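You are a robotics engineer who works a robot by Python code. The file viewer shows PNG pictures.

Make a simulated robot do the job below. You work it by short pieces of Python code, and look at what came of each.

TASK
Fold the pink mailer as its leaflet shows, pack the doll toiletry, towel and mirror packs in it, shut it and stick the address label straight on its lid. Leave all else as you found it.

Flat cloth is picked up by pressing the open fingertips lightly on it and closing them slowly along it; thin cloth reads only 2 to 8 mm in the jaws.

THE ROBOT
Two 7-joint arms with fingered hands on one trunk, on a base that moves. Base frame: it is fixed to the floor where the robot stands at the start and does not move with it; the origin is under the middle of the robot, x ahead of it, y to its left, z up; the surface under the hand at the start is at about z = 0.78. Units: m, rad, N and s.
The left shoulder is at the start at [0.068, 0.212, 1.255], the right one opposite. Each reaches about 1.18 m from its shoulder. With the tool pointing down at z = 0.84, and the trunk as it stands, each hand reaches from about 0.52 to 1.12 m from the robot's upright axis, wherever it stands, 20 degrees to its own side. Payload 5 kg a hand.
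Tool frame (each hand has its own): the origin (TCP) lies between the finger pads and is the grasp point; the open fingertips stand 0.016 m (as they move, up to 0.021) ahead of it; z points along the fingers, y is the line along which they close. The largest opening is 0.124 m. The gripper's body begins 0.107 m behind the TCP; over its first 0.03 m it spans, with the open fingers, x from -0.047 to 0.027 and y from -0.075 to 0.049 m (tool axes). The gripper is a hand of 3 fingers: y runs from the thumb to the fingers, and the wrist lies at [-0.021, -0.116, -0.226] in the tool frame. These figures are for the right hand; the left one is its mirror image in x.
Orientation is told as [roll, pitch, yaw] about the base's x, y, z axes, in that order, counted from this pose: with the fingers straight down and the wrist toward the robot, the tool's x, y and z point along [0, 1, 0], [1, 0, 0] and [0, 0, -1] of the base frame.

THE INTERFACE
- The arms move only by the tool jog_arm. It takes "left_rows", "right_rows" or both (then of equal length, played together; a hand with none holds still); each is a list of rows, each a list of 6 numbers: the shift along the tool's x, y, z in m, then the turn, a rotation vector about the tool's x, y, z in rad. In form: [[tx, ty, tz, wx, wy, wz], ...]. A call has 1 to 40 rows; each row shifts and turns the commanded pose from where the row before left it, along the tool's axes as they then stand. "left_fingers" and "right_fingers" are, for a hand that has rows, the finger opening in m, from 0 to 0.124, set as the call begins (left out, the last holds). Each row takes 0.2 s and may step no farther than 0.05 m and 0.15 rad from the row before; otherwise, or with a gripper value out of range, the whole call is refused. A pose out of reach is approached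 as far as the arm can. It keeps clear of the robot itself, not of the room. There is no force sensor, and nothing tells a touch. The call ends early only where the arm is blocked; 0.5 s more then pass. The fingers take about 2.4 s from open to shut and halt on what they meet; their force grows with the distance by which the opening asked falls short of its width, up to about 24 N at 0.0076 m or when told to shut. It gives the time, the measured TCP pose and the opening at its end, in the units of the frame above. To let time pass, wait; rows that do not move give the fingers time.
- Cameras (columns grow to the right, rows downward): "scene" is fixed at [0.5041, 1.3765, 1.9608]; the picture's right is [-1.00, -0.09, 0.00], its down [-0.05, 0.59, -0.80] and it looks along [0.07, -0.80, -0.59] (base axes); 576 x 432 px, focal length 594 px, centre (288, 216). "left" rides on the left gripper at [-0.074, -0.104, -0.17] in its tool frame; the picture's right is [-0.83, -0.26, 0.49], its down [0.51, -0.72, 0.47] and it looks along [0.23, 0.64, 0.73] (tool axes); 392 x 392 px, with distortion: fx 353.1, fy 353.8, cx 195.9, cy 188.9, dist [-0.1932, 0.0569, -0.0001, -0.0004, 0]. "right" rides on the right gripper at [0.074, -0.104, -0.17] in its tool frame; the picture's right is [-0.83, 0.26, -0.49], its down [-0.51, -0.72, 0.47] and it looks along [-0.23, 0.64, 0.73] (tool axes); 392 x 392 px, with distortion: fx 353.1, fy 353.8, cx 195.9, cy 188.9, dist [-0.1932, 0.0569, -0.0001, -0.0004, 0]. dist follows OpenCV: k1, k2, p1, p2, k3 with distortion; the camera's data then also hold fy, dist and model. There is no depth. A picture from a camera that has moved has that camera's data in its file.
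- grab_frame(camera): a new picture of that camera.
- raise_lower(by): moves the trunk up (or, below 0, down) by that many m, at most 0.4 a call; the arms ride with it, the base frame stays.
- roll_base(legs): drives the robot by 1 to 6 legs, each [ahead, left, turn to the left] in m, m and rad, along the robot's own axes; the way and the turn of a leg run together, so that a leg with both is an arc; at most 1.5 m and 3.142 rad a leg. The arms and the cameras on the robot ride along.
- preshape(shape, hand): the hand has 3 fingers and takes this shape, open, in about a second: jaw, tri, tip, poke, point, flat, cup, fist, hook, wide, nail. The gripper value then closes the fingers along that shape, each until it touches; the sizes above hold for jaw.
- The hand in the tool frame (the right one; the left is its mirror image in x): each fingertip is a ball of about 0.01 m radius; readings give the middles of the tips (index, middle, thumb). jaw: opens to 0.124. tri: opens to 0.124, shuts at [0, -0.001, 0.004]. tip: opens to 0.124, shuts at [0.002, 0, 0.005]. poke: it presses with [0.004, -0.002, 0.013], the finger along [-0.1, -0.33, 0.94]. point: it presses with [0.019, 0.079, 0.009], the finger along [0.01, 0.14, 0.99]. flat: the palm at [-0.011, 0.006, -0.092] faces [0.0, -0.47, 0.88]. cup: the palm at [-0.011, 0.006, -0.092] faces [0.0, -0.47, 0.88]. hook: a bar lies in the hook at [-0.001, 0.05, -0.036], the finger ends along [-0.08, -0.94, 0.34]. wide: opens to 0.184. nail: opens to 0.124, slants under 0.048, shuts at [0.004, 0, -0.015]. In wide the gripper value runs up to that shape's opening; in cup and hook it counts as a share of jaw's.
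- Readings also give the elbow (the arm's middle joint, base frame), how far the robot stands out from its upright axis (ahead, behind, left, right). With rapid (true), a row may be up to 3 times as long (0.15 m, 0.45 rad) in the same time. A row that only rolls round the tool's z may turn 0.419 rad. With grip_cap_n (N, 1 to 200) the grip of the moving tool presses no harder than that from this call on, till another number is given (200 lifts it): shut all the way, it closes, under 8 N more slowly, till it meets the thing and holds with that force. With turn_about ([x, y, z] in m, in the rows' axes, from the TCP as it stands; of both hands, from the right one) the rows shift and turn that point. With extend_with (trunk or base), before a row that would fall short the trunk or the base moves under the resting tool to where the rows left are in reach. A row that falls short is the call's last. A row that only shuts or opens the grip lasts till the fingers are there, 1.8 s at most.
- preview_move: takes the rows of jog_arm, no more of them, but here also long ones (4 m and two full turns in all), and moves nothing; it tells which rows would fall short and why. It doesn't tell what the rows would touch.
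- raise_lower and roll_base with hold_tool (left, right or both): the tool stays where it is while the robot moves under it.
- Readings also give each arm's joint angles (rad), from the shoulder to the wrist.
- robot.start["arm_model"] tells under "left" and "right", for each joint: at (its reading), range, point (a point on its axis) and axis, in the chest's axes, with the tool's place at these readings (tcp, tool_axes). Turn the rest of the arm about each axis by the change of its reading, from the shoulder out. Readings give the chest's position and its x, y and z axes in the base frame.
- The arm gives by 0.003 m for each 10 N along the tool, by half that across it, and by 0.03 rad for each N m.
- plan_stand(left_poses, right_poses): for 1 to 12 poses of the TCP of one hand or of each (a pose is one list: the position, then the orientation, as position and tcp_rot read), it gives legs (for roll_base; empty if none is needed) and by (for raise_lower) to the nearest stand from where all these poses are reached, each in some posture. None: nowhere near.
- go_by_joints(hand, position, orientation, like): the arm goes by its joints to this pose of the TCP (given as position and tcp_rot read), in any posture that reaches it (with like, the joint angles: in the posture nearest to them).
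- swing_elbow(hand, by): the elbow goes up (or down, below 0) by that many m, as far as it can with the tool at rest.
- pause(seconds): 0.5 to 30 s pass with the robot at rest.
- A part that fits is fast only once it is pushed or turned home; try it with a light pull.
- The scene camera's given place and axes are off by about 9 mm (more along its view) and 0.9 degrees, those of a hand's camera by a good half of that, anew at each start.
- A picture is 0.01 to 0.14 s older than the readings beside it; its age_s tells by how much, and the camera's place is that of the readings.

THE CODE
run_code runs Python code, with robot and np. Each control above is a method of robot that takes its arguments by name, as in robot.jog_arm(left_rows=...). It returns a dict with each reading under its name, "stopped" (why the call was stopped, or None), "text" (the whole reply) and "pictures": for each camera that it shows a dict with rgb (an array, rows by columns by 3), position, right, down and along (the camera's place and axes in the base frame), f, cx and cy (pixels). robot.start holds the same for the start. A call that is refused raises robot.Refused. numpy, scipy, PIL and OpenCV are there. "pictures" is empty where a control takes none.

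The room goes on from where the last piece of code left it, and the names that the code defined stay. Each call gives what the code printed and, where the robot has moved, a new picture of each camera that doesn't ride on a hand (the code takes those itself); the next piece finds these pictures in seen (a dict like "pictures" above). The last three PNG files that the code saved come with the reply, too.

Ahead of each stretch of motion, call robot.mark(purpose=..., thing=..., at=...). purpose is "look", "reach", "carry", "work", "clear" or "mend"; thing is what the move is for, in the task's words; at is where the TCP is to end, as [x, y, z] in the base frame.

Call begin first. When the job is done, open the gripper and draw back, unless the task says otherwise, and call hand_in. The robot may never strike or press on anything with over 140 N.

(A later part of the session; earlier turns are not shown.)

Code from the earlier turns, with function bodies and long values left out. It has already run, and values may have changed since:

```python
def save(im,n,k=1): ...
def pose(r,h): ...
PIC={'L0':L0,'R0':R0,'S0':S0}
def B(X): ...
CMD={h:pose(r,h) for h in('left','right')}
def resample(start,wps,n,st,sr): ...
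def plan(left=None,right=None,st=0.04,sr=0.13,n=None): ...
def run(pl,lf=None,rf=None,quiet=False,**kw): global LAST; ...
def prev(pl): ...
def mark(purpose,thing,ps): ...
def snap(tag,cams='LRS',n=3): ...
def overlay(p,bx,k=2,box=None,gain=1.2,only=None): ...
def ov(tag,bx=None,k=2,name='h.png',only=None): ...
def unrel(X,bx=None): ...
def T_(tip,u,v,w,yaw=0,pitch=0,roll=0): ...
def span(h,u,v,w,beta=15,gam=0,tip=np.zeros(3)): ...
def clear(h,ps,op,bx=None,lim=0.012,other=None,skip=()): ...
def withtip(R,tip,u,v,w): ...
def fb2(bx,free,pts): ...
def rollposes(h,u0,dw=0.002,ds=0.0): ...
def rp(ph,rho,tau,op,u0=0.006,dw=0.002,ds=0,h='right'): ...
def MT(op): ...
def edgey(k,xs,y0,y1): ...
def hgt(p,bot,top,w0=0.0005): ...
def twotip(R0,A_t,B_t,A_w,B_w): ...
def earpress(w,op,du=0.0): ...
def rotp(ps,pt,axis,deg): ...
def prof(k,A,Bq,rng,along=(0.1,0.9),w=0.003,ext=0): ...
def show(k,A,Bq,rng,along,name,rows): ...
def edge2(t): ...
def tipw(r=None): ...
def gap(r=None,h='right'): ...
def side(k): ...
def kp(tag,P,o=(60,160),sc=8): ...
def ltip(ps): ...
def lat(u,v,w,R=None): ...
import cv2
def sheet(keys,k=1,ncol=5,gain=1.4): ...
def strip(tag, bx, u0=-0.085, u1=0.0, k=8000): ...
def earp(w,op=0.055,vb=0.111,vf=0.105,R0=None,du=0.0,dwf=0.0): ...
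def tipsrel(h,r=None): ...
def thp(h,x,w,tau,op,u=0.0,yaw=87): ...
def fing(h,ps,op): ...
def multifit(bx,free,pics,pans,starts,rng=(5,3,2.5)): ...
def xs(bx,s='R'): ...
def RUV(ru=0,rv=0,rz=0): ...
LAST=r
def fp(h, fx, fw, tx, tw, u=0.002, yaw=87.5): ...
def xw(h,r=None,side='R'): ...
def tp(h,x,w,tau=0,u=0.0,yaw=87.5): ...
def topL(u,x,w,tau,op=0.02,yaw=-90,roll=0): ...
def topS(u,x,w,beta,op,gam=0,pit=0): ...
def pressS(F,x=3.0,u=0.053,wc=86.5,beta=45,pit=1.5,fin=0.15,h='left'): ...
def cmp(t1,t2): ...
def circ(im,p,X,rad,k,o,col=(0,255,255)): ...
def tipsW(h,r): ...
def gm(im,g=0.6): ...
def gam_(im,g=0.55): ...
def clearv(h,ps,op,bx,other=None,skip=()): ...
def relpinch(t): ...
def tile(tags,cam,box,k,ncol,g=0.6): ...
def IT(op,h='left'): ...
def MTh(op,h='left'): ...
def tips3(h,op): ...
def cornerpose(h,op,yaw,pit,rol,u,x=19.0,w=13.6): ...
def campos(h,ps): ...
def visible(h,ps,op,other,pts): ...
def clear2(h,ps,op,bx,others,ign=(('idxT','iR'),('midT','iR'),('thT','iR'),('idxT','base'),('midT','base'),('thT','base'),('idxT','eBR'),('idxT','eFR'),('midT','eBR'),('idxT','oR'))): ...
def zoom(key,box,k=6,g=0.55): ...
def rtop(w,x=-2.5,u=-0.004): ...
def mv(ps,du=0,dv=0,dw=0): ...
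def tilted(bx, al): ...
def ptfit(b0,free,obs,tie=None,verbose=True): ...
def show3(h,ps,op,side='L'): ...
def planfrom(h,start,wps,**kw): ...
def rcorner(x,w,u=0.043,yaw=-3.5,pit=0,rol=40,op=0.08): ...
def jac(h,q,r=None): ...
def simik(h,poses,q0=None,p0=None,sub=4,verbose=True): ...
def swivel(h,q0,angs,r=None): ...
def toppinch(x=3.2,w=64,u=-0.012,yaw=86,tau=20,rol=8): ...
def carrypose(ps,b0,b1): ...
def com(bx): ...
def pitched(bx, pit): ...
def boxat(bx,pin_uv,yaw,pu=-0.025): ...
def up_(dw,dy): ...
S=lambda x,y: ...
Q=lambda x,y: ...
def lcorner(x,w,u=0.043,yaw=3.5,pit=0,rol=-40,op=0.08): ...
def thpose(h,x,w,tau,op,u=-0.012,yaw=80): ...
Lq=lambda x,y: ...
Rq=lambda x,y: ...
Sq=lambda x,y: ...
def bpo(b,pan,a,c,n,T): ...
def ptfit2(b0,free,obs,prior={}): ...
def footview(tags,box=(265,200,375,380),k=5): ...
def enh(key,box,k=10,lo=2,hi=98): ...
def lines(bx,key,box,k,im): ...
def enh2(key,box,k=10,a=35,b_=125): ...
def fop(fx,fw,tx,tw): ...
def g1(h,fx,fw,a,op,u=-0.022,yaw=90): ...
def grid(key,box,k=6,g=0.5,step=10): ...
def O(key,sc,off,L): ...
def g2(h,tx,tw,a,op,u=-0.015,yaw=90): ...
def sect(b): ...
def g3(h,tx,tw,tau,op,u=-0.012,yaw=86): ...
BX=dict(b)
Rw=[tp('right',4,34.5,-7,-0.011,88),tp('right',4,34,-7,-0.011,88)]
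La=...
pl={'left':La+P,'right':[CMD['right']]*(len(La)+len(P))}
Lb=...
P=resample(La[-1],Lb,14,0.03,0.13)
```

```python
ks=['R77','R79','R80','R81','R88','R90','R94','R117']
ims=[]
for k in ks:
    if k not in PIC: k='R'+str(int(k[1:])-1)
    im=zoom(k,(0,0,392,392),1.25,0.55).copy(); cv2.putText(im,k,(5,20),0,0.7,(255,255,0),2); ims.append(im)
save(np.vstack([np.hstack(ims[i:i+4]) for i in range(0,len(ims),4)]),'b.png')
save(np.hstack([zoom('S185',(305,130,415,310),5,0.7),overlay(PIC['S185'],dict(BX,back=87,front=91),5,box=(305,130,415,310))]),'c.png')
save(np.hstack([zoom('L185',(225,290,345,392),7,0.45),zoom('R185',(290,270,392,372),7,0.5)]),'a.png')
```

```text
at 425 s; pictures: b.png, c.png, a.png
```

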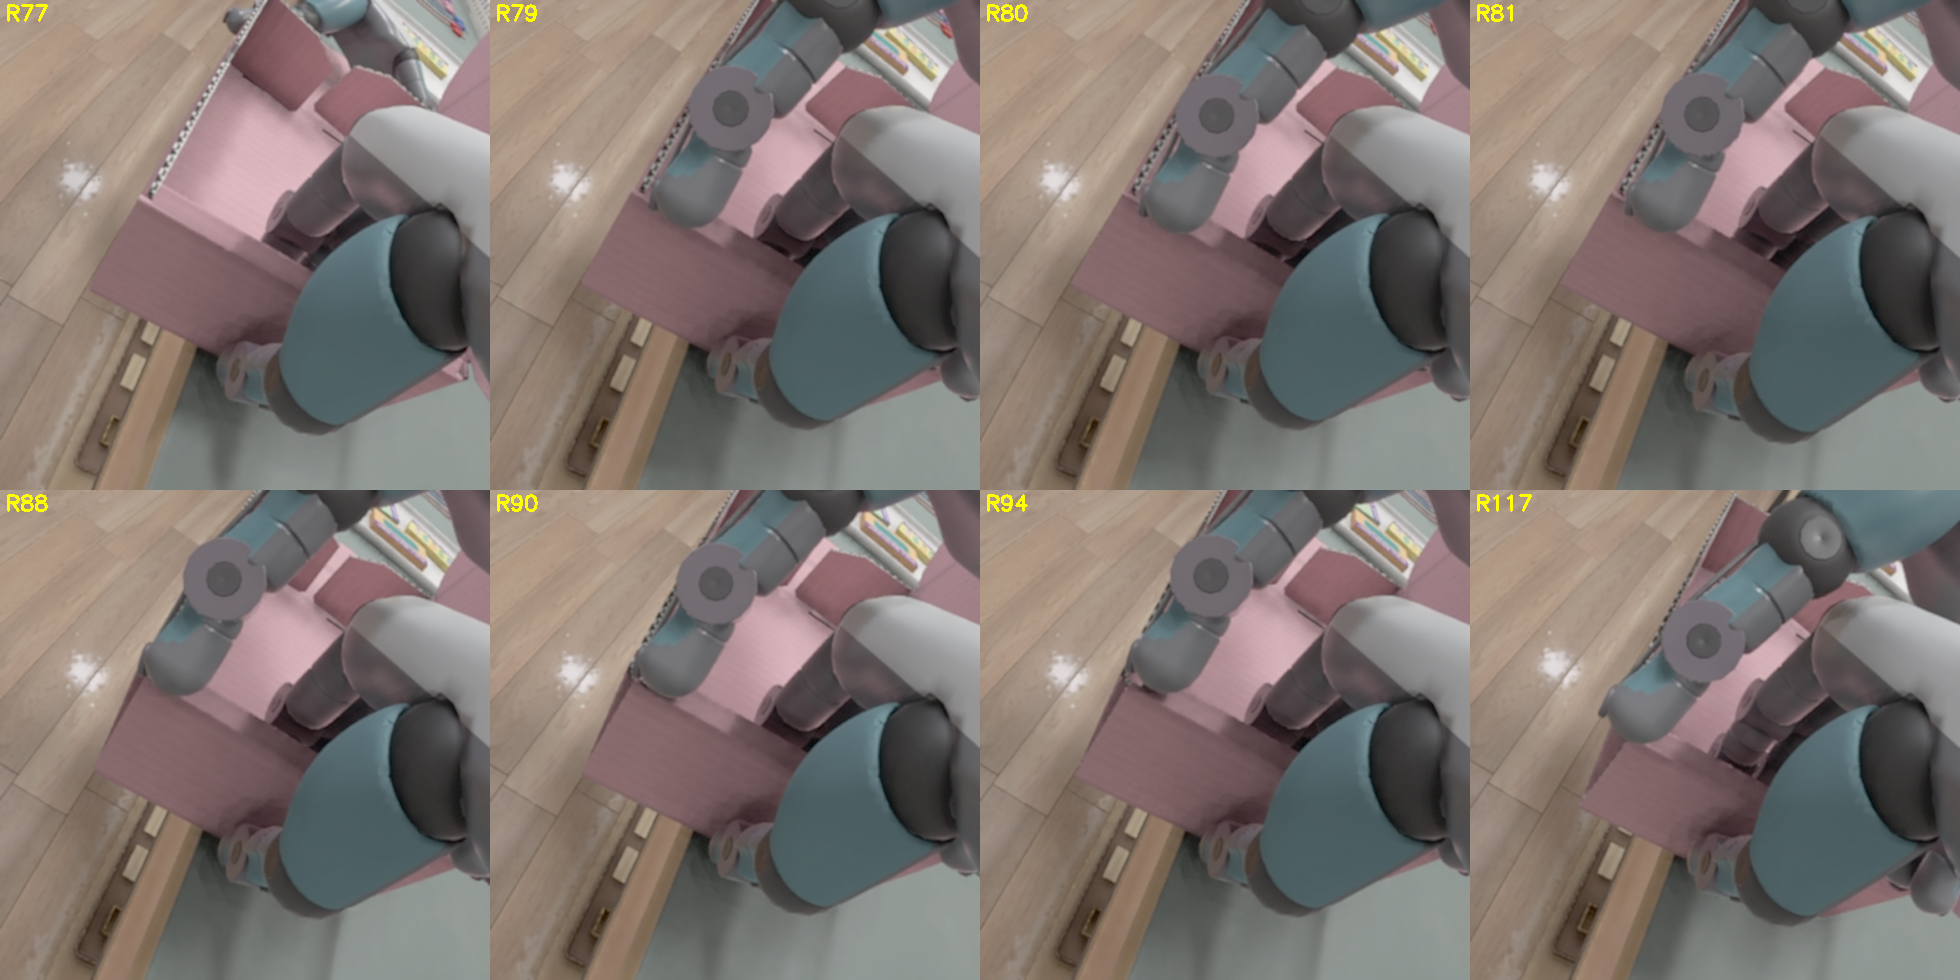

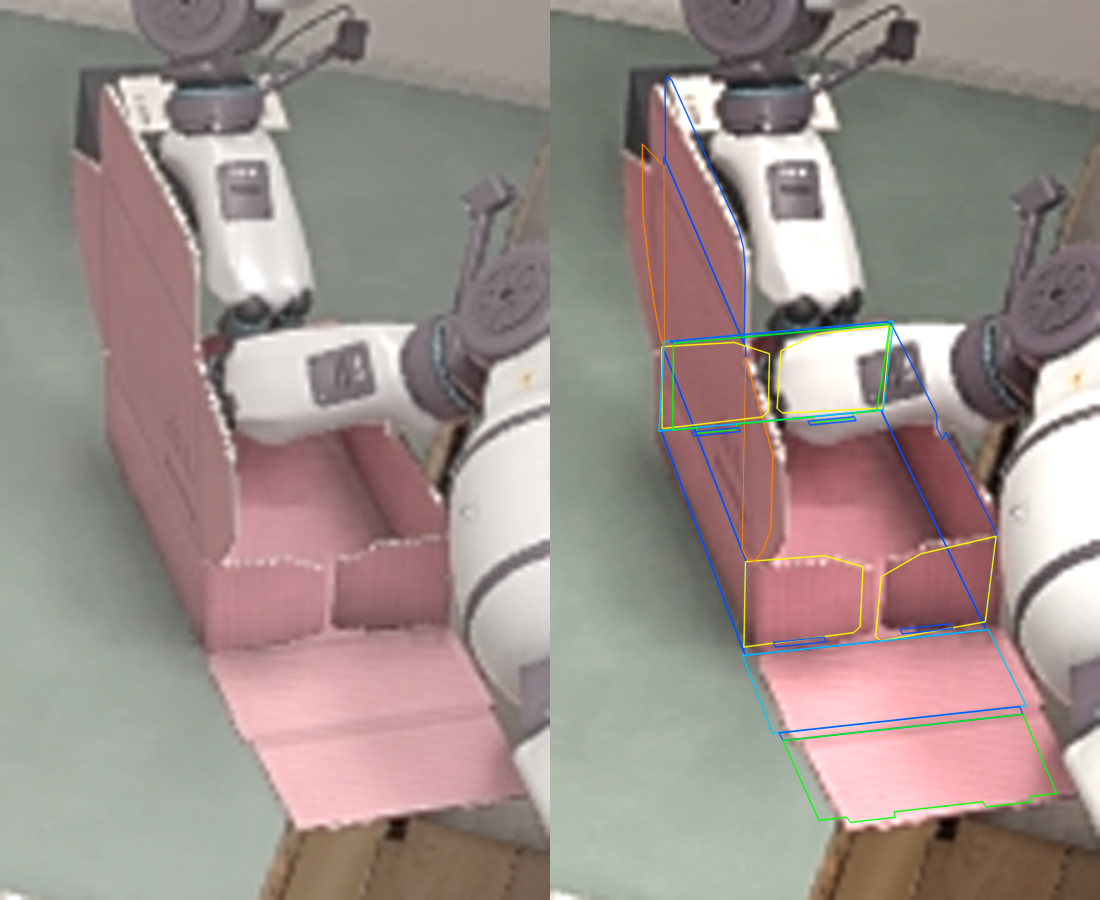

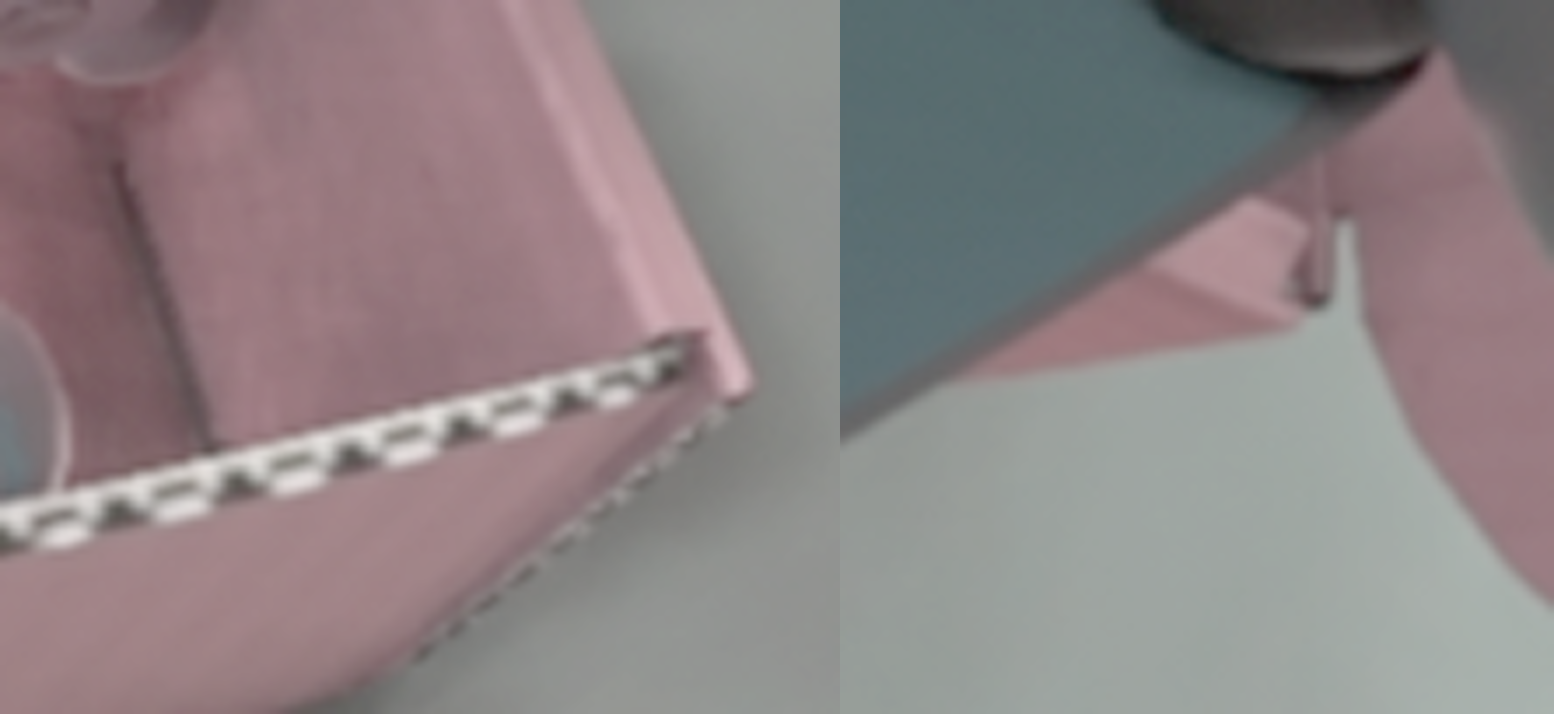

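```python
obs=O('R185',2,(784,0),[('oR',-0.0775,-0.1885,0,1013,411),('oR',-0.0775,-0.116,-0.001,953,495),('front',-0.1495,-0.113,0,1032,408),('oR',0.0775,-0.1885,0,1497,631),('base',0.026,0.109,0.0013,1317,186)])
obs+=O('L185',7,(0,0,225,290),[('oR',-0.0775,-0.1885,0,742,388),('bR',-0.073,-0.19555,-0.001,655,338),('front',-0.1495,-0.113,0,690,352),('base',-0.026,-0.1072,0.0013,117,165)])
obs+=O('L185',2,(0,0),[('front',-0.1495,-0.01,0,182,778)])
obs+=O('S185',5,(0,0,305,130),[('iL',0.0702,0.26505,0,297,826),('oL',0.0775,0.116,0,207,655),('back',0.1495,0.113,0,208,565)])
b=ptfit2(dict(BX,front=91,back=88.5),['u','v','yaw','oR','bR','front'],obs,prior={'bR':(68,8),'oR':(90,1)})
b['iR']=180-b['bR']; BX=dict(b); print(sect(b)); print(xw('right'),xw('left'))
pr_=pose(LAST,'right')
def ltop(x,w,u,op,rol,yaw,pit):
    p,R=T_(np.zeros(3),0,0,0,yaw,pit,rol); X=unrel(B(p+tips3('left',op)@R.T)); m=(X[0]+X[2])/2
    return T_(np.zeros(3),u-m[0],-(0.116-x/1000)-m[1],w/1000-m[2],yaw,pit,rol)
from scipy.optimize import fsolve
def ltop_level(x,w,u,op,rol):
    def f(a):
        p,R=ltop(x,w,u,op,rol,*a); X=unrel(B(p+tips3('left',op)@R.T)); return (X[0]-X[2])[1:]*1000
    a=fsolve(f,[3,0]); return ltop(x,w,u,op,rol,*a),a
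for op in (0.08,0.095):
  for rol in (-45,-50,-55):
    ps,a=ltop_level(6,88,-0.008,op,rol); print(op,rol,a.round(1),show3('left',ps,op,'R'),clear('left',ps,op,other=(pr_,0.002)))
```

```text
{'u': np.float64(-0.1163), 'v': np.float64(-0.0415), 'yaw': np.float64(32.0505), 'oR': np.float64(90.7887), 'bR': np.float64(66.8764), 'front': np.float64(92.0076)} [[4.1, 0.6], [1.7, 1.5], [5.0, 1.6], [1.5, 0.4], [3.9, -0.2], [-0.0, 4.0], [0.5, 2.1], [1.0, 1.1], [0.3, 2.7], [-3.3, 0.3], [0.0, -0.1], [0.5, 1.3], [1.5, -0.2]]
[('oR', np.float64(1.0), np.float64(74.7)), ('iR', np.float64(7.5), np.float64(77.4)), ('iR', np.float64(6.5), np.float64(3.4))]
[[-20.3, 13.8, 34.8], [3.0, 15.0, 36.7], [-14.8, -9.3, 39.8]] [[45.2, 39.2, 40.5], [45.3, 56.7, 25.2], [-53.4, 42.7, 34.8]]
0.08 -45 [4.  3.2] [[42.0, 6.0, 88.0], [40.0, 24.0, 70.0], [-58.0, 6.0, 88.0]] idxT-iR:-1 idxT-bR:-1 idxT-oR:3 th-OTHERpalm:5 idxT-eBR:5 thT-eFR:6 thT-front:8
0.08 -50 [3.7 3.6] [[42.0, 6.0, 88.0], [40.0, 22.0, 69.0], [-58.0, 6.0, 88.0]] idxT-iR:-1 idxT-bR:-1 idxT-oR:3 idxT-eBR:5 th-OTHERpalm:5 thT-eFR:6 thT-front:8
0.08 -55 [3.4 3.9] [[42.0, 6.0, 88.0], [40.0, 20.0, 68.0], [-58.0, 6.0, 88.0]] idxT-iR:-1 idxT-bR:-1 idxT-oR:3 midT-eBR:5 thT-eFR:6 th-OTHERpalm:7 thT-front:8
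0.095 -45 [3.5 2.8] [[50.0, 6.0, 88.0], [48.0, 24.0, 70.0], [-66.0, 6.0, 88.0]] idxT-iR:-1 idxT-bR:-1 idxT-oR:3 thT-front:3 thT-eFR:5 idxT-eBR:5 th-OTHERpalm:6 idx-lid:12
0.095 -50 [3.2 3.1] [[50.0, 6.0, 88.0], [48.0, 22.0, 69.0], [-66.0, 6.0, 88.0]] idxT-iR:-1 idxT-bR:-1 idxT-oR:3 thT-front:3 thT-eFR:5 idxT-eBR:5 th-OTHERpalm:7 idx-lid:12
0.095 -55 [3.  3.4] [[50.0, 6.0, 88.0], [48.0, 20.0, 68.0], [-66.0, 6.0, 88.0]] idxT-iR:-1 idxT-bR:-1 idxT-oR:3 thT-front:3 thT-eFR:5 idxT-eBR:5 th-OTHERpalm:9 idx-lid:12
at 425 s; pictures: none, as the robot has not moved
```

```python
_,aL=ltop_level(6,88,-0.011,0.08,-55)
def LT(x,w,rol=-55,u=-0.011): return ltop(x,w,u,0.08,rol,*aL)
Lw=[LT(44,62,-44,-0.006),LT(42,88,-50,-0.008),LT(28,103,-55),LT(12,103,-55),LT(6.5,97,-55)]
P=plan(left=Lw,st=0.018)['left']
for p in P: print(show3('left',p,0.08,'R'),clear('left',p,0.08,other=(pr_,0.002)))
pl={'left':P,'right':[CMD['right']]*len(P)}; r=prev(pl)
if 'every row' in r['text']:
    mark('reach','pink mailer right wall top',P[-1])
    run(pl); print(xw('left'),xw('right'),gap()); snap('186',n=4); ov('186',BX,only=('oR','bR','iR','base','front'))
```

```text
[[44.0, 42.0, 54.0], [43.0, 60.0, 37.0], [-56.0, 44.0, 53.0]] th-front:4 th-OTHERidx:16
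[[44.0, 43.0, 69.0], [42.0, 60.0, 51.0], [-57.0, 44.0, 70.0]] thT-front:5 th-OTHERidx:15
[[43.0, 42.0, 85.0], [40.0, 58.0, 66.0], [-58.0, 43.0, 86.0]] thT-front:7 idxT-OTHERmid:14
[[40.0, 33.0, 98.0], [38.0, 48.0, 78.0], [-60.0, 33.0, 98.0]] midT-OTHERmid:9
[[39.0, 20.0, 103.0], [37.0, 34.0, 83.0], [-61.0, 20.0, 103.0]] midT-OTHERmid:10
[[39.0, 7.0, 97.0], [37.0, 21.0, 77.0], [-61.0, 6.0, 97.0]] midT-iR:2 midT-bR:2 midT-eBR:6 midT-oR:9 idx-OTHERpalm:10
every row is in reach
left fingertips at the last pose, as now bent (base frame): [[0.473, -0.244, 0.876], [0.468, -0.231, 0.856], [0.378, -0.275, 0.876]]
right fingertips at the last pose, as now bent (base frame): [[0.416, -0.255, 0.812], [0.438, -0.248, 0.814], [0.429, -0.275, 0.817]]
t 427.3 stopped None
left [-0.0721 -0.1359  0.0966] [ 35.7   3.5 -55. ] err mm [-1.4 -0.7  1. ] deg 0.4 open 0.0793 elbow [-0.41  0.38  0.16] q [1.26, -0.031, -1.279, 1.511, -0.166, -1.267, 2.377]
   tips [[-0.0272, -0.1141, 0.0977], [-0.0354, -0.104, 0.0784], [-0.1117, -0.1687, 0.0986]]
right [-0.0679 -0.1434  0.0399] [117.7   6.8  -0.2] err mm [-0.8  0.7  1.9] deg 0.3 open 0.0123 elbow [-0.36 -0.27  0.54] q [-0.874, 2.491, 0.539, 1.213, -0.367, 1.089, 1.0]
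   tips [[-0.0792, -0.1388, 0.0347], [-0.06, -0.1254, 0.0366], [-0.0622, -0.1554, 0.0397]]
EXTRA ["left joints allow a turn about the tool's z of: [3.84, -1.571]", "right joints allow a turn about the tool's z of: [1.745, -2.443]"]
[[36.9, 7.2, 97.7], [35.4, 20.1, 78.4], [-63.6, 5.8, 98.6]] [[-20.2, 13.9, 34.7], [3.1, 15.0, 36.6], [-14.6, -9.2, 39.7]] 0.002
at 427 s; pictures: scene, h.png
```

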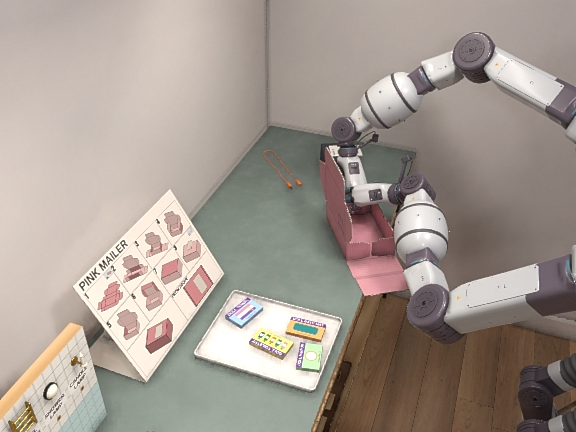

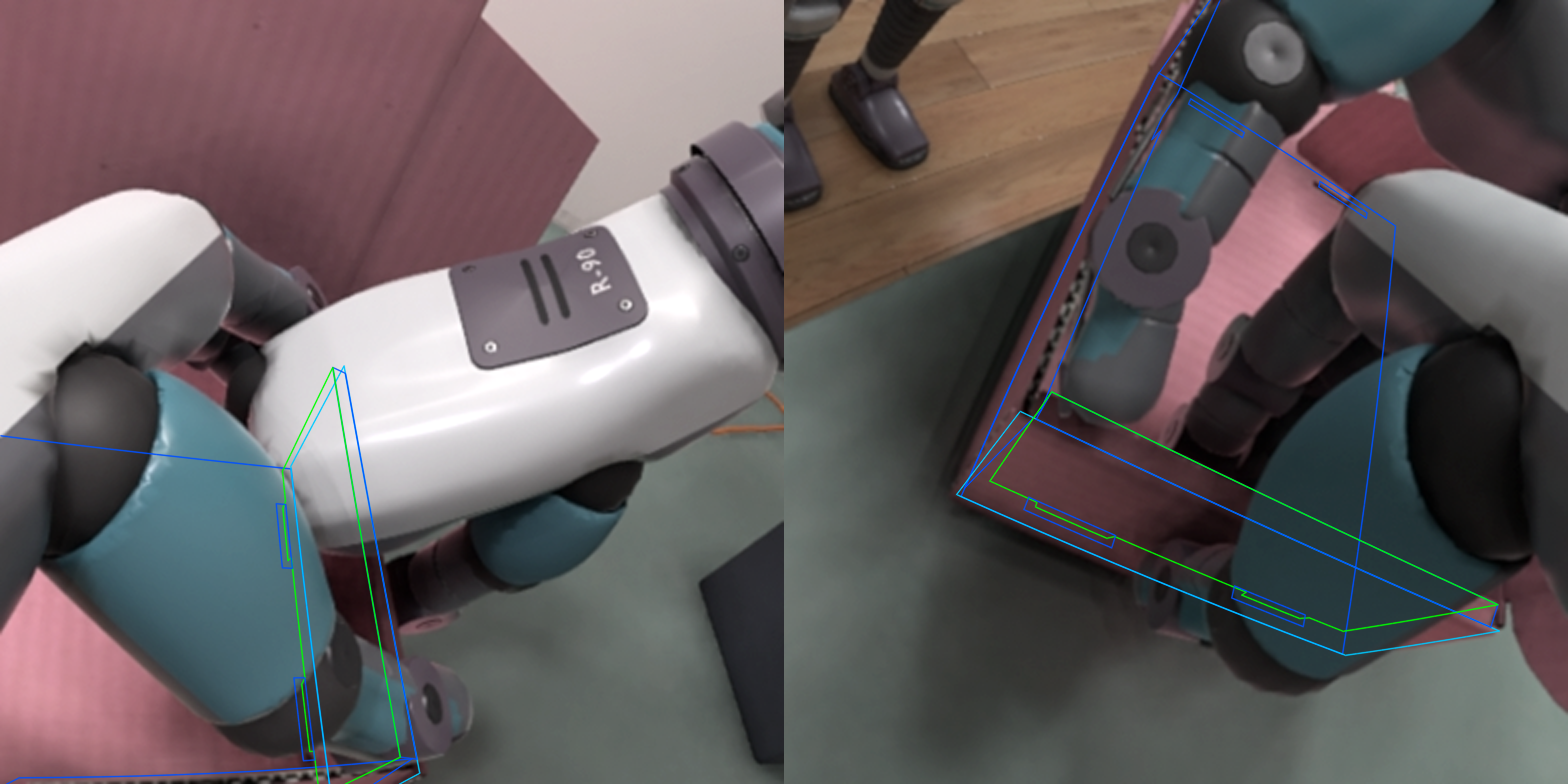

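```python
mark('work','pink mailer right tabs',LT(6,77,u=-0.007))
P=[LT(7.5,92,u=-0.007),LT(7.5,87,u=-0.007),LT(7,82,u=-0.007)]
run({'left':P,'right':[CMD['right']]*len(P)}); print(xw('left'),xw('right'),gap()); snap('187',n=4)
P=[LT(6.5,79,u=-0.007),LT(6,76,u=-0.007),LT(5.5,74,u=-0.007)]
run({'left':P,'right':[CMD['right']]*len(P)}); print(xw('left'),xw('right'),gap()); snap('188',n=4)
save(np.vstack([np.hstack([zoom('R'+t,bx_,7,0.45) for t in ('185','187','188')]) for bx_ in ((100,165,180,245),(312,275,392,345))]),'a.png')
```

```text
t 428.4 stopped None
left [-0.0689 -0.1331  0.0856] [ 35.4   3.2 -55.5] err mm [-1.4 -0.5  5. ] deg 0.8 open 0.0793 elbow [-0.41  0.38  0.15] q [1.246, -0.026, -1.279, 1.496, -0.185, -1.236, 2.384]
   tips [[-0.0235, -0.1124, 0.088], [-0.0319, -0.1013, 0.0676], [-0.109, -0.1663, 0.0896]]
right [-0.068  -0.1433  0.0399] [117.7   6.9  -0.2] err mm [-1.   0.8  1.9] deg 0.2 open 0.0123 elbow [-0.36 -0.27  0.54] q [-0.876, 2.491, 0.539, 1.211, -0.365, 1.089, 1.0]
   tips [[-0.0793, -0.1387, 0.0347], [-0.0602, -0.1253, 0.0366], [-0.0624, -0.1553, 0.0397]]
EXTRA ["left joints allow a turn about the tool's z of: [3.84, -1.571]", "right joints allow a turn about the tool's z of: [1.92, -2.618]"]
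[[41.0, 6.6, 88.0], [39.7, 20.5, 67.6], [-60.0, 6.3, 89.6]] [[-20.3, 14.0, 34.7], [3.1, 15.2, 36.6], [-14.7, -9.1, 39.7]] 0.002
t 429.6 stopped None
left [-0.069  -0.1332  0.0851] [ 35.4   3.3 -56.3] err mm [-2.2  0.7 12.5] deg 1.4 open 0.0838 elbow [-0.41  0.39  0.15] q [1.246, -0.023, -1.285, 1.491, -0.192, -1.222, 2.402]
   tips [[-0.0236, -0.1125, 0.0875], [-0.0319, -0.1017, 0.0669], [-0.1074, -0.1673, 0.0885]]
right [-0.067  -0.1435  0.0401] [117.7   7.2  -0.3] err mm [0.  0.6 2.1] deg 0.3 open 0.0098 elbow [-0.36 -0.27  0.54] q [-0.878, 2.492, 0.539, 1.21, -0.365, 1.087, 1.0]
   tips [[-0.0791, -0.1406, 0.0356], [-0.0592, -0.1255, 0.0367], [-0.06, -0.1556, 0.0391]]
EXTRA ["left joints allow a turn about the tool's z of: [3.84, -1.571]", "right joints allow a turn about the tool's z of: [1.92, -3.142]"]
[[40.9, 6.7, 87.5], [39.6, 20.2, 66.9], [-59.3, 4.7, 88.5]] [[-21.1, 12.3, 35.6], [3.8, 14.5, 36.7], [-12.8, -10.6, 39.1]] 0.0015
at 430 s; pictures: scene, a.png
```

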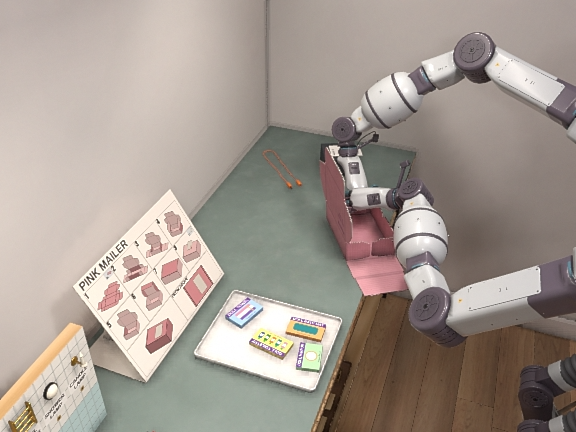

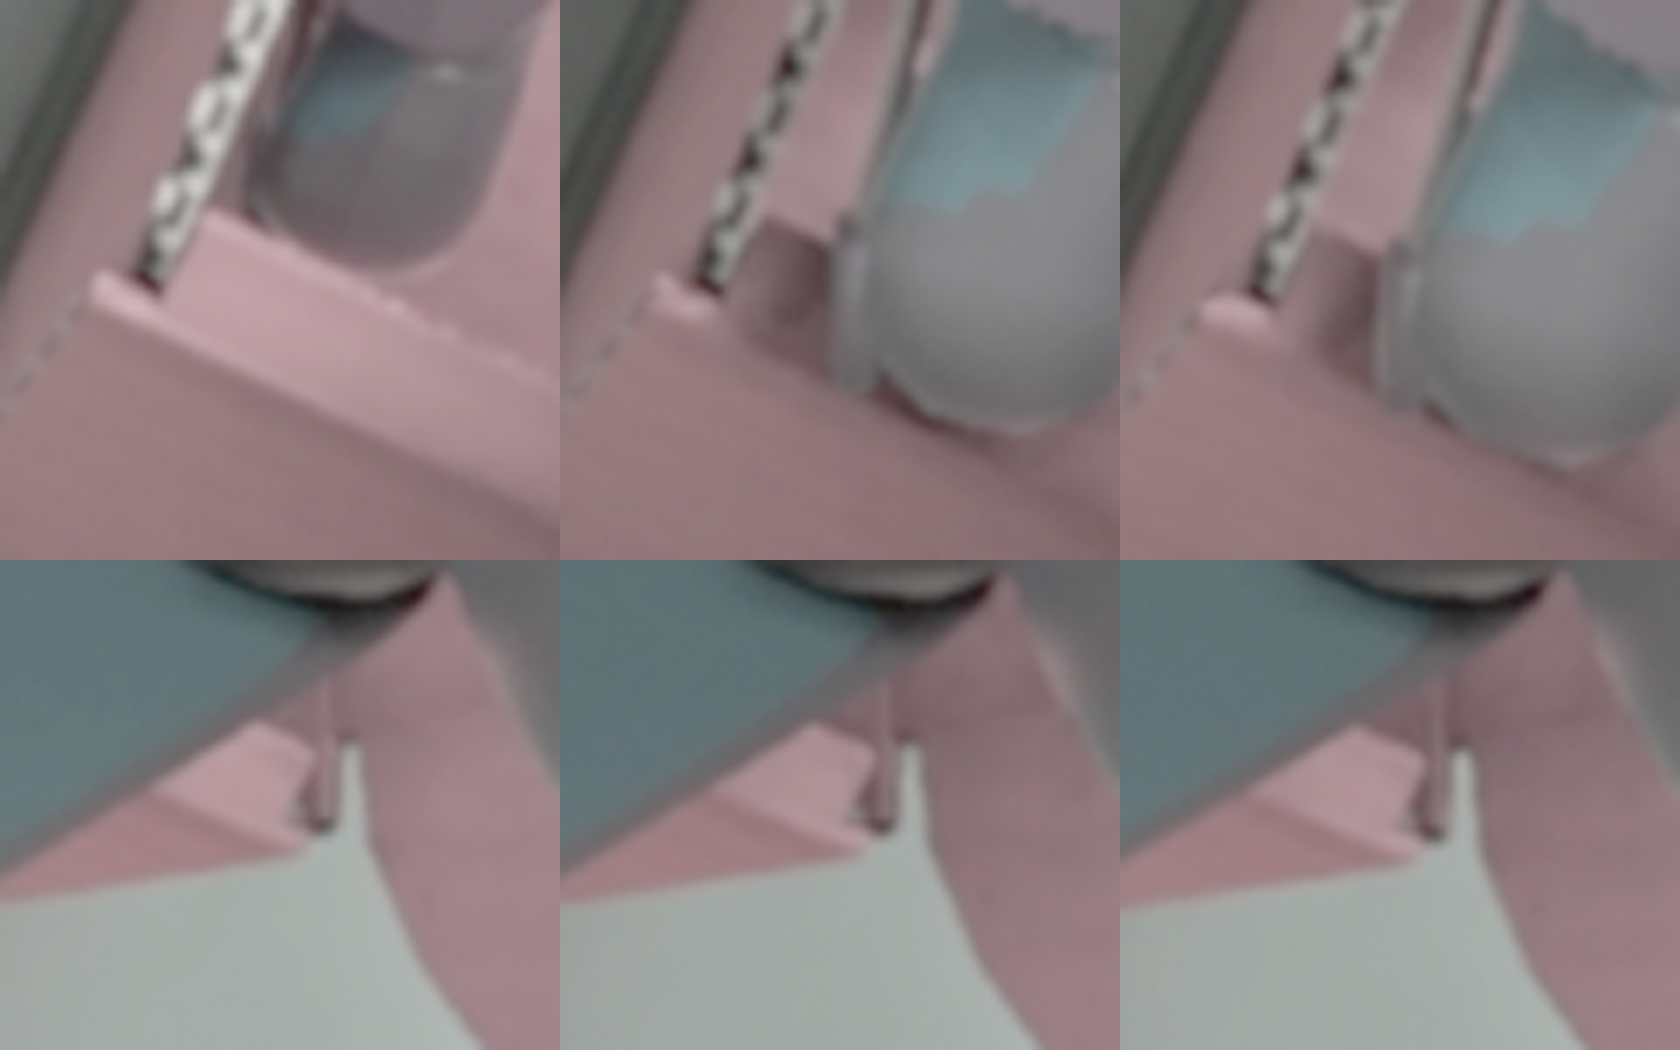

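```python
P=[CMD['left']]*3
run({'left':P,'right':[CMD['right']]*len(P)},rf=0.0,grip_cap_n=8); print(xw('left'),xw('right'),gap()); snap('189',n=4)
save(np.vstack([np.hstack([zoom('R'+t,bx_,7,0.45) for t in ('187','188','189')]) for bx_ in ((100,165,180,245),(312,275,392,345))]),'a.png')
```

```text
t 430.7 stopped None
left [-0.0672 -0.1328  0.0823] [ 35.4   3.2 -56.1] err mm [-0.5  1.2  9.7] deg 1.3 open 0.0801 elbow [-0.41  0.38  0.15] q [1.244, -0.023, -1.286, 1.489, -0.194, -1.222, 2.4]
   tips [[-0.0212, -0.114, 0.087], [-0.0315, -0.1017, 0.0639], [-0.1054, -0.1668, 0.087]]
right [-0.0674 -0.1438  0.0396] [117.7   7.   -0.3] err mm [-0.3  0.3  1.6] deg 0.3 open 0.011 elbow [-0.36 -0.27  0.54] q [-0.878, 2.491, 0.539, 1.211, -0.365, 1.087, 0.998]
   tips [[-0.0795, -0.1384, 0.034], [-0.0582, -0.1258, 0.0364], [-0.0601, -0.1573, 0.0382]]
EXTRA ["left joints allow a turn about the tool's z of: [3.84, -1.571]", "right joints allow a turn about the tool's z of: [1.92, -3.142]"]
[[42.1, 4.1, 87.0], [39.9, 20.0, 63.9], [-57.3, 4.0, 87.0]] [[-20.3, 14.3, 34.0], [4.4, 13.8, 36.4], [-13.9, -11.9, 38.2]] 0.005
at 431 s; pictures: scene, a.png
```

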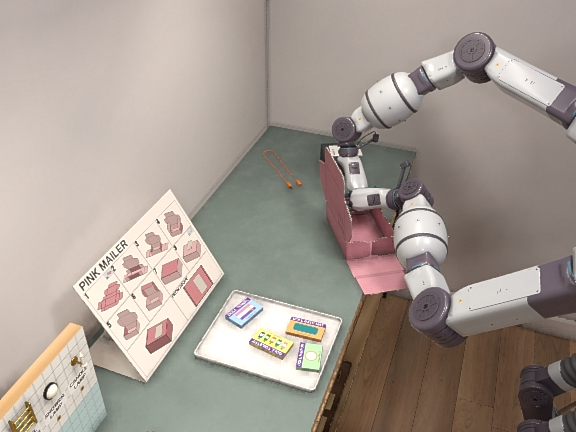

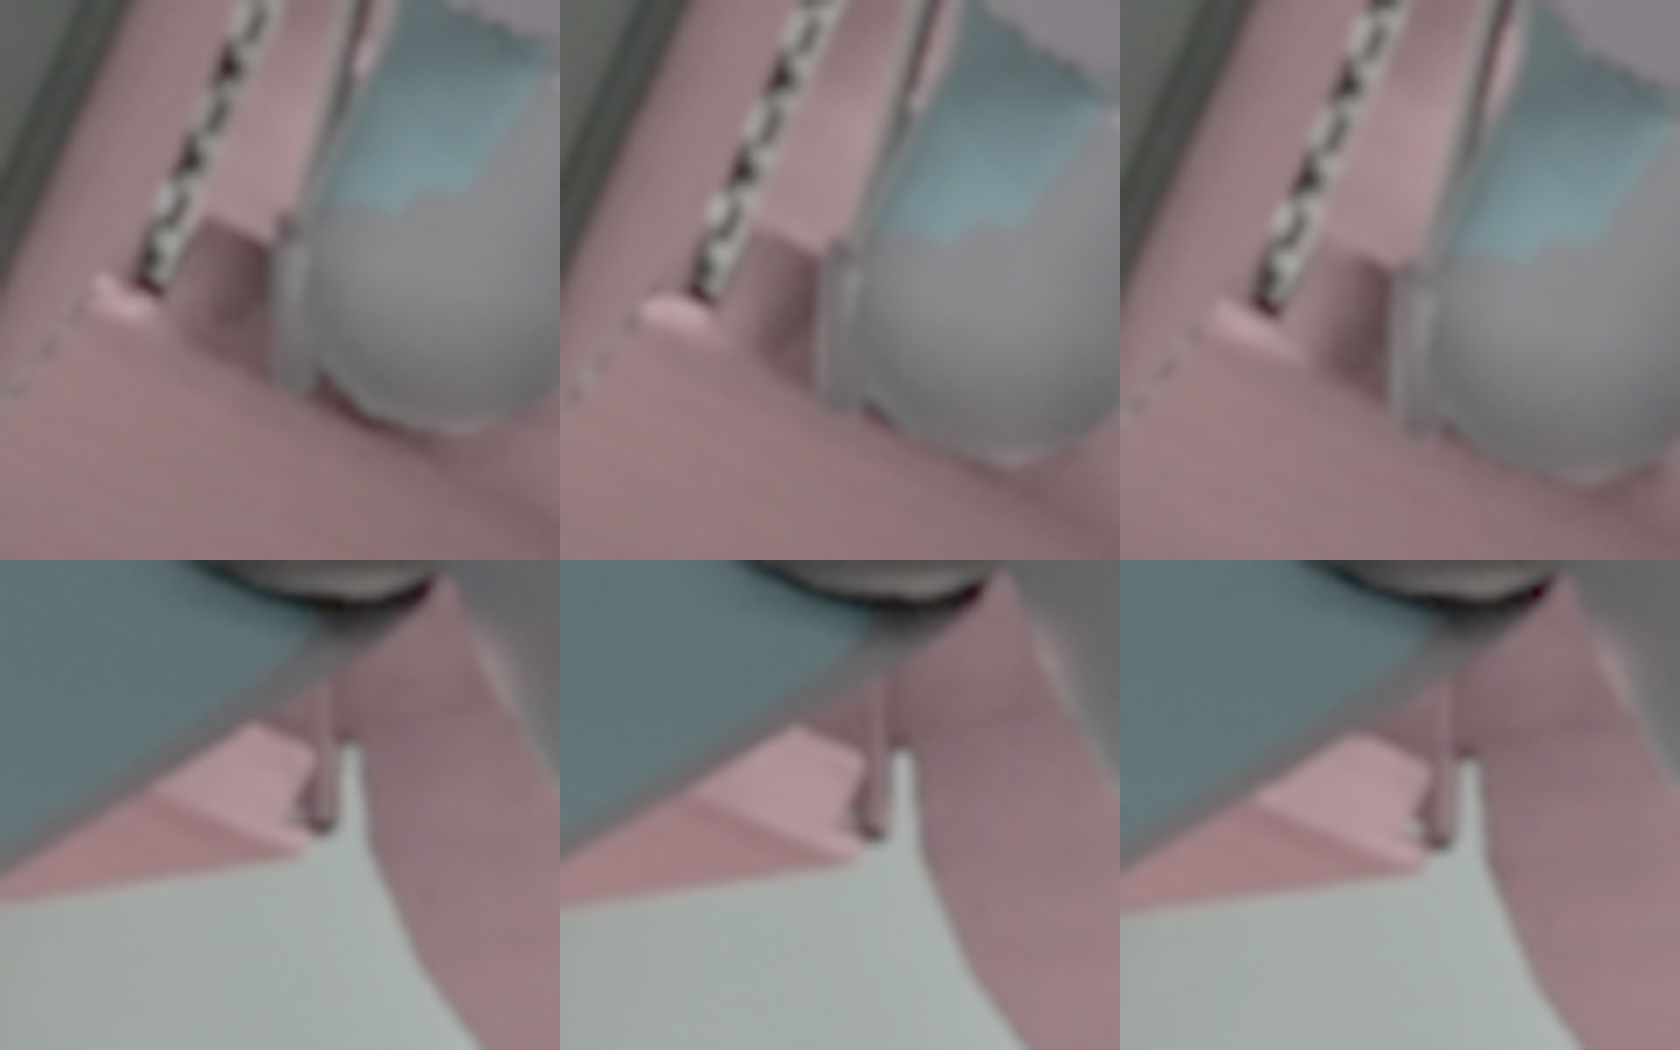

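```python
def prof(key,p0,p1,half=7,n=25):
    im=PIC[key]['rgb'].astype(np.float32); p0=np.array(p0,float);p1=np.array(p1,float); d=(p1-p0)/np.linalg.norm(p1-p0); nn=np.array([d[1],-d[0]])
    s=np.arange(-half,half+.01,0.5); out=[]
    for t in np.linspace(0.2,0.8,n):
        c=p0+(p1-p0)*t; pts=(c[None]+s[:,None]*nn[None]).astype(np.float32)
        out.append(cv2.remap(im,pts[None,:,0],pts[None,:,1],cv2.INTER_CUBIC)[0])
    return s,np.mean(out,0)
for key,p0,p1 in (('L185',(225+117/7,290+165/7),(225+210/7,290+450/7)),('R176',((1016-784)/2,264),((1091-784)/2,278)),('R174',((1027-784)/2,246.5),((1100-784)/2,262)),('L177',(148.5,225),(157,258.5)),('L129',(170+(850-750)/5,190+140/5),(170+(883-750)/5,190+278/5))):
    s,v=prof(key,p0,p1); L=np.linalg.norm(np.subtract(p1,p0))
    print(key,'len px',round(L,1)); print(' R',v[:,0].round().astype(int).tolist()); print(' R-G',(v[:,0]-v[:,1]).round().astype(int).tolist())
save(np.hstack([zoom('L185',(232,305,268,360),14,0.4),zoom('R176',(112,245,160,300),14,0.45),zoom('L177',(135,215,171,270),14,0.45)]),'a.png')
```

```text
L185 len px 42.8
 R [50, 50, 49, 48, 46, 45, 43, 42, 41, 39, 37, 34, 31, 30, 31, 36, 42, 50, 59, 65, 70, 72, 74, 75, 76, 77, 78, 80, 82]
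 R-G [23, 22, 22, 21, 20, 20, 19, 18, 17, 15, 14, 12, 11, 11, 12, 14, 16, 19, 22, 25, 27, 29, 30, 31, 31, 32, 33, 33, 34]
R176 len px 40.0
 R [60, 63, 67, 72, 76, 79, 79, 78, 73, 65, 55, 45, 39, 38, 40, 44, 51, 60, 72, 83, 92, 97, 99, 100, 101, 101, 102, 103, 104]
 R-G [22, 22, 23, 24, 24, 24, 24, 22, 20, 17, 13, 10, 7, 5, 4, 5, 8, 12, 16, 21, 26, 29, 31, 32, 33, 34, 34, 35, 35]
R174 len px 39.7
 R [48, 48, 50, 53, 56, 57, 56, 53, 49, 43, 37, 32, 30, 29, 30, 33, 40, 49, 61, 73, 82, 88, 90, 91, 92, 92, 92, 93, 94]
 R-G [18, 20, 21, 23, 23, 23, 22, 20, 17, 14, 11, 8, 6, 5, 5, 7, 10, 14, 19, 24, 28, 31, 33, 35, 35, 35, 36, 36, 36]
L177 len px 34.6
 R [161, 163, 165, 168, 170, 169, 160, 144, 122, 99, 78, 61, 47, 40, 42, 56, 79, 102, 119, 129, 133, 133, 133, 132, 132, 132, 131, 130, 127]
 R-G [51, 51, 51, 50, 49, 45, 41, 34, 27, 19, 13, 9, 7, 8, 12, 17, 22, 28, 34, 38, 41, 43, 44, 44, 44, 44, 44, 44, 44]
L129 len px 28.4
 R [66, 65, 63, 62, 60, 59, 58, 58, 57, 56, 52, 45, 41, 44, 52, 62, 71, 77, 79, 79, 79, 80, 82, 83, 85, 86, 87, 87, 89]
 R-G [29, 29, 28, 27, 26, 26, 25, 24, 23, 21, 19, 18, 18, 19, 21, 23, 26, 29, 30, 31, 32, 33, 33, 34, 34, 35, 35, 35, 36]
at 431 s; pictures: a.png
```

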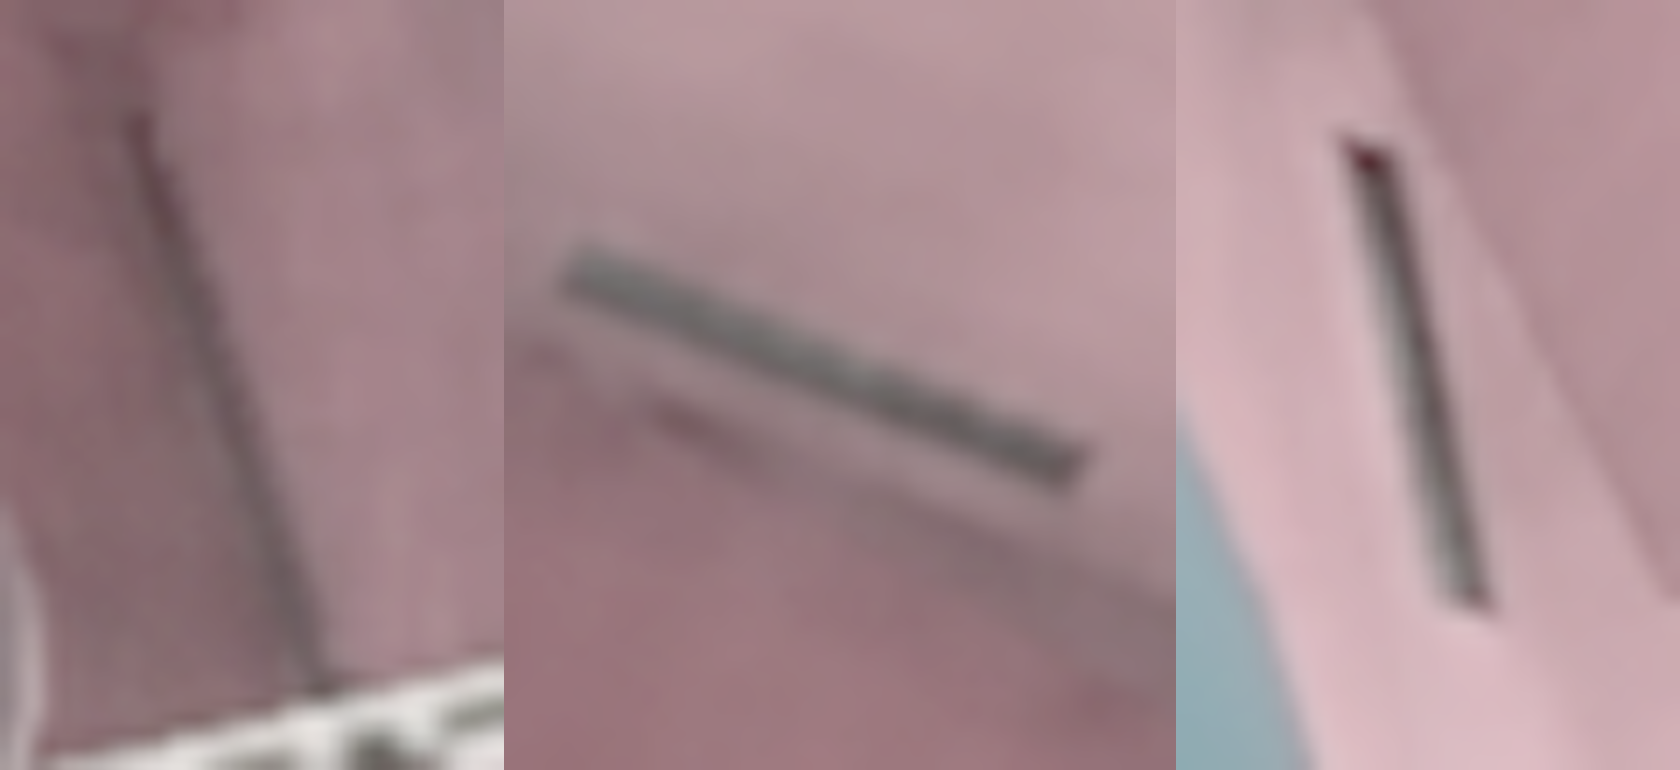

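```python
P=[LT(6.5,83,u=-0.007),LT(7.5,92,u=-0.007)]
run({'left':P},grip_cap_n=200); print(xw('left'),xw('right'),gap()); snap('190',n=4)
save(np.vstack([np.hstack([zoom('R'+t,bx_,7,0.45) for t in ('187','189','190')]) for bx_ in ((100,165,180,245),(312,275,392,345))]),'a.png')
save(np.hstack([zoom('L'+t,(120,250,260,392),5,0.45) for t in ('186','189','190')]),'b.png')
```

```text
t 431.7 stopped None
left [-0.0681 -0.1308  0.0881] [ 35.9   3.5 -55.1] err mm [-0.3  1.4 -2.5] deg 0.6 open 0.0777 elbow [-0.41  0.39  0.16] q [1.257, -0.024, -1.283, 1.504, -0.169, -1.255, 2.386]
   tips [[-0.0228, -0.109, 0.09], [-0.0321, -0.0986, 0.0692], [-0.106, -0.1624, 0.0891]]
EXTRA ["left joints allow a turn about the tool's z of: [3.84, -1.571]"]
[[43.4, 9.1, 90.0], [41.0, 23.0, 69.2], [-55.5, 8.0, 89.1]] [[-19.0, 14.4, 36.5], [5.0, 15.5, 36.8], [-13.0, -11.5, 39.6]] 0.0046
at 432 s; pictures: scene, a.png
```

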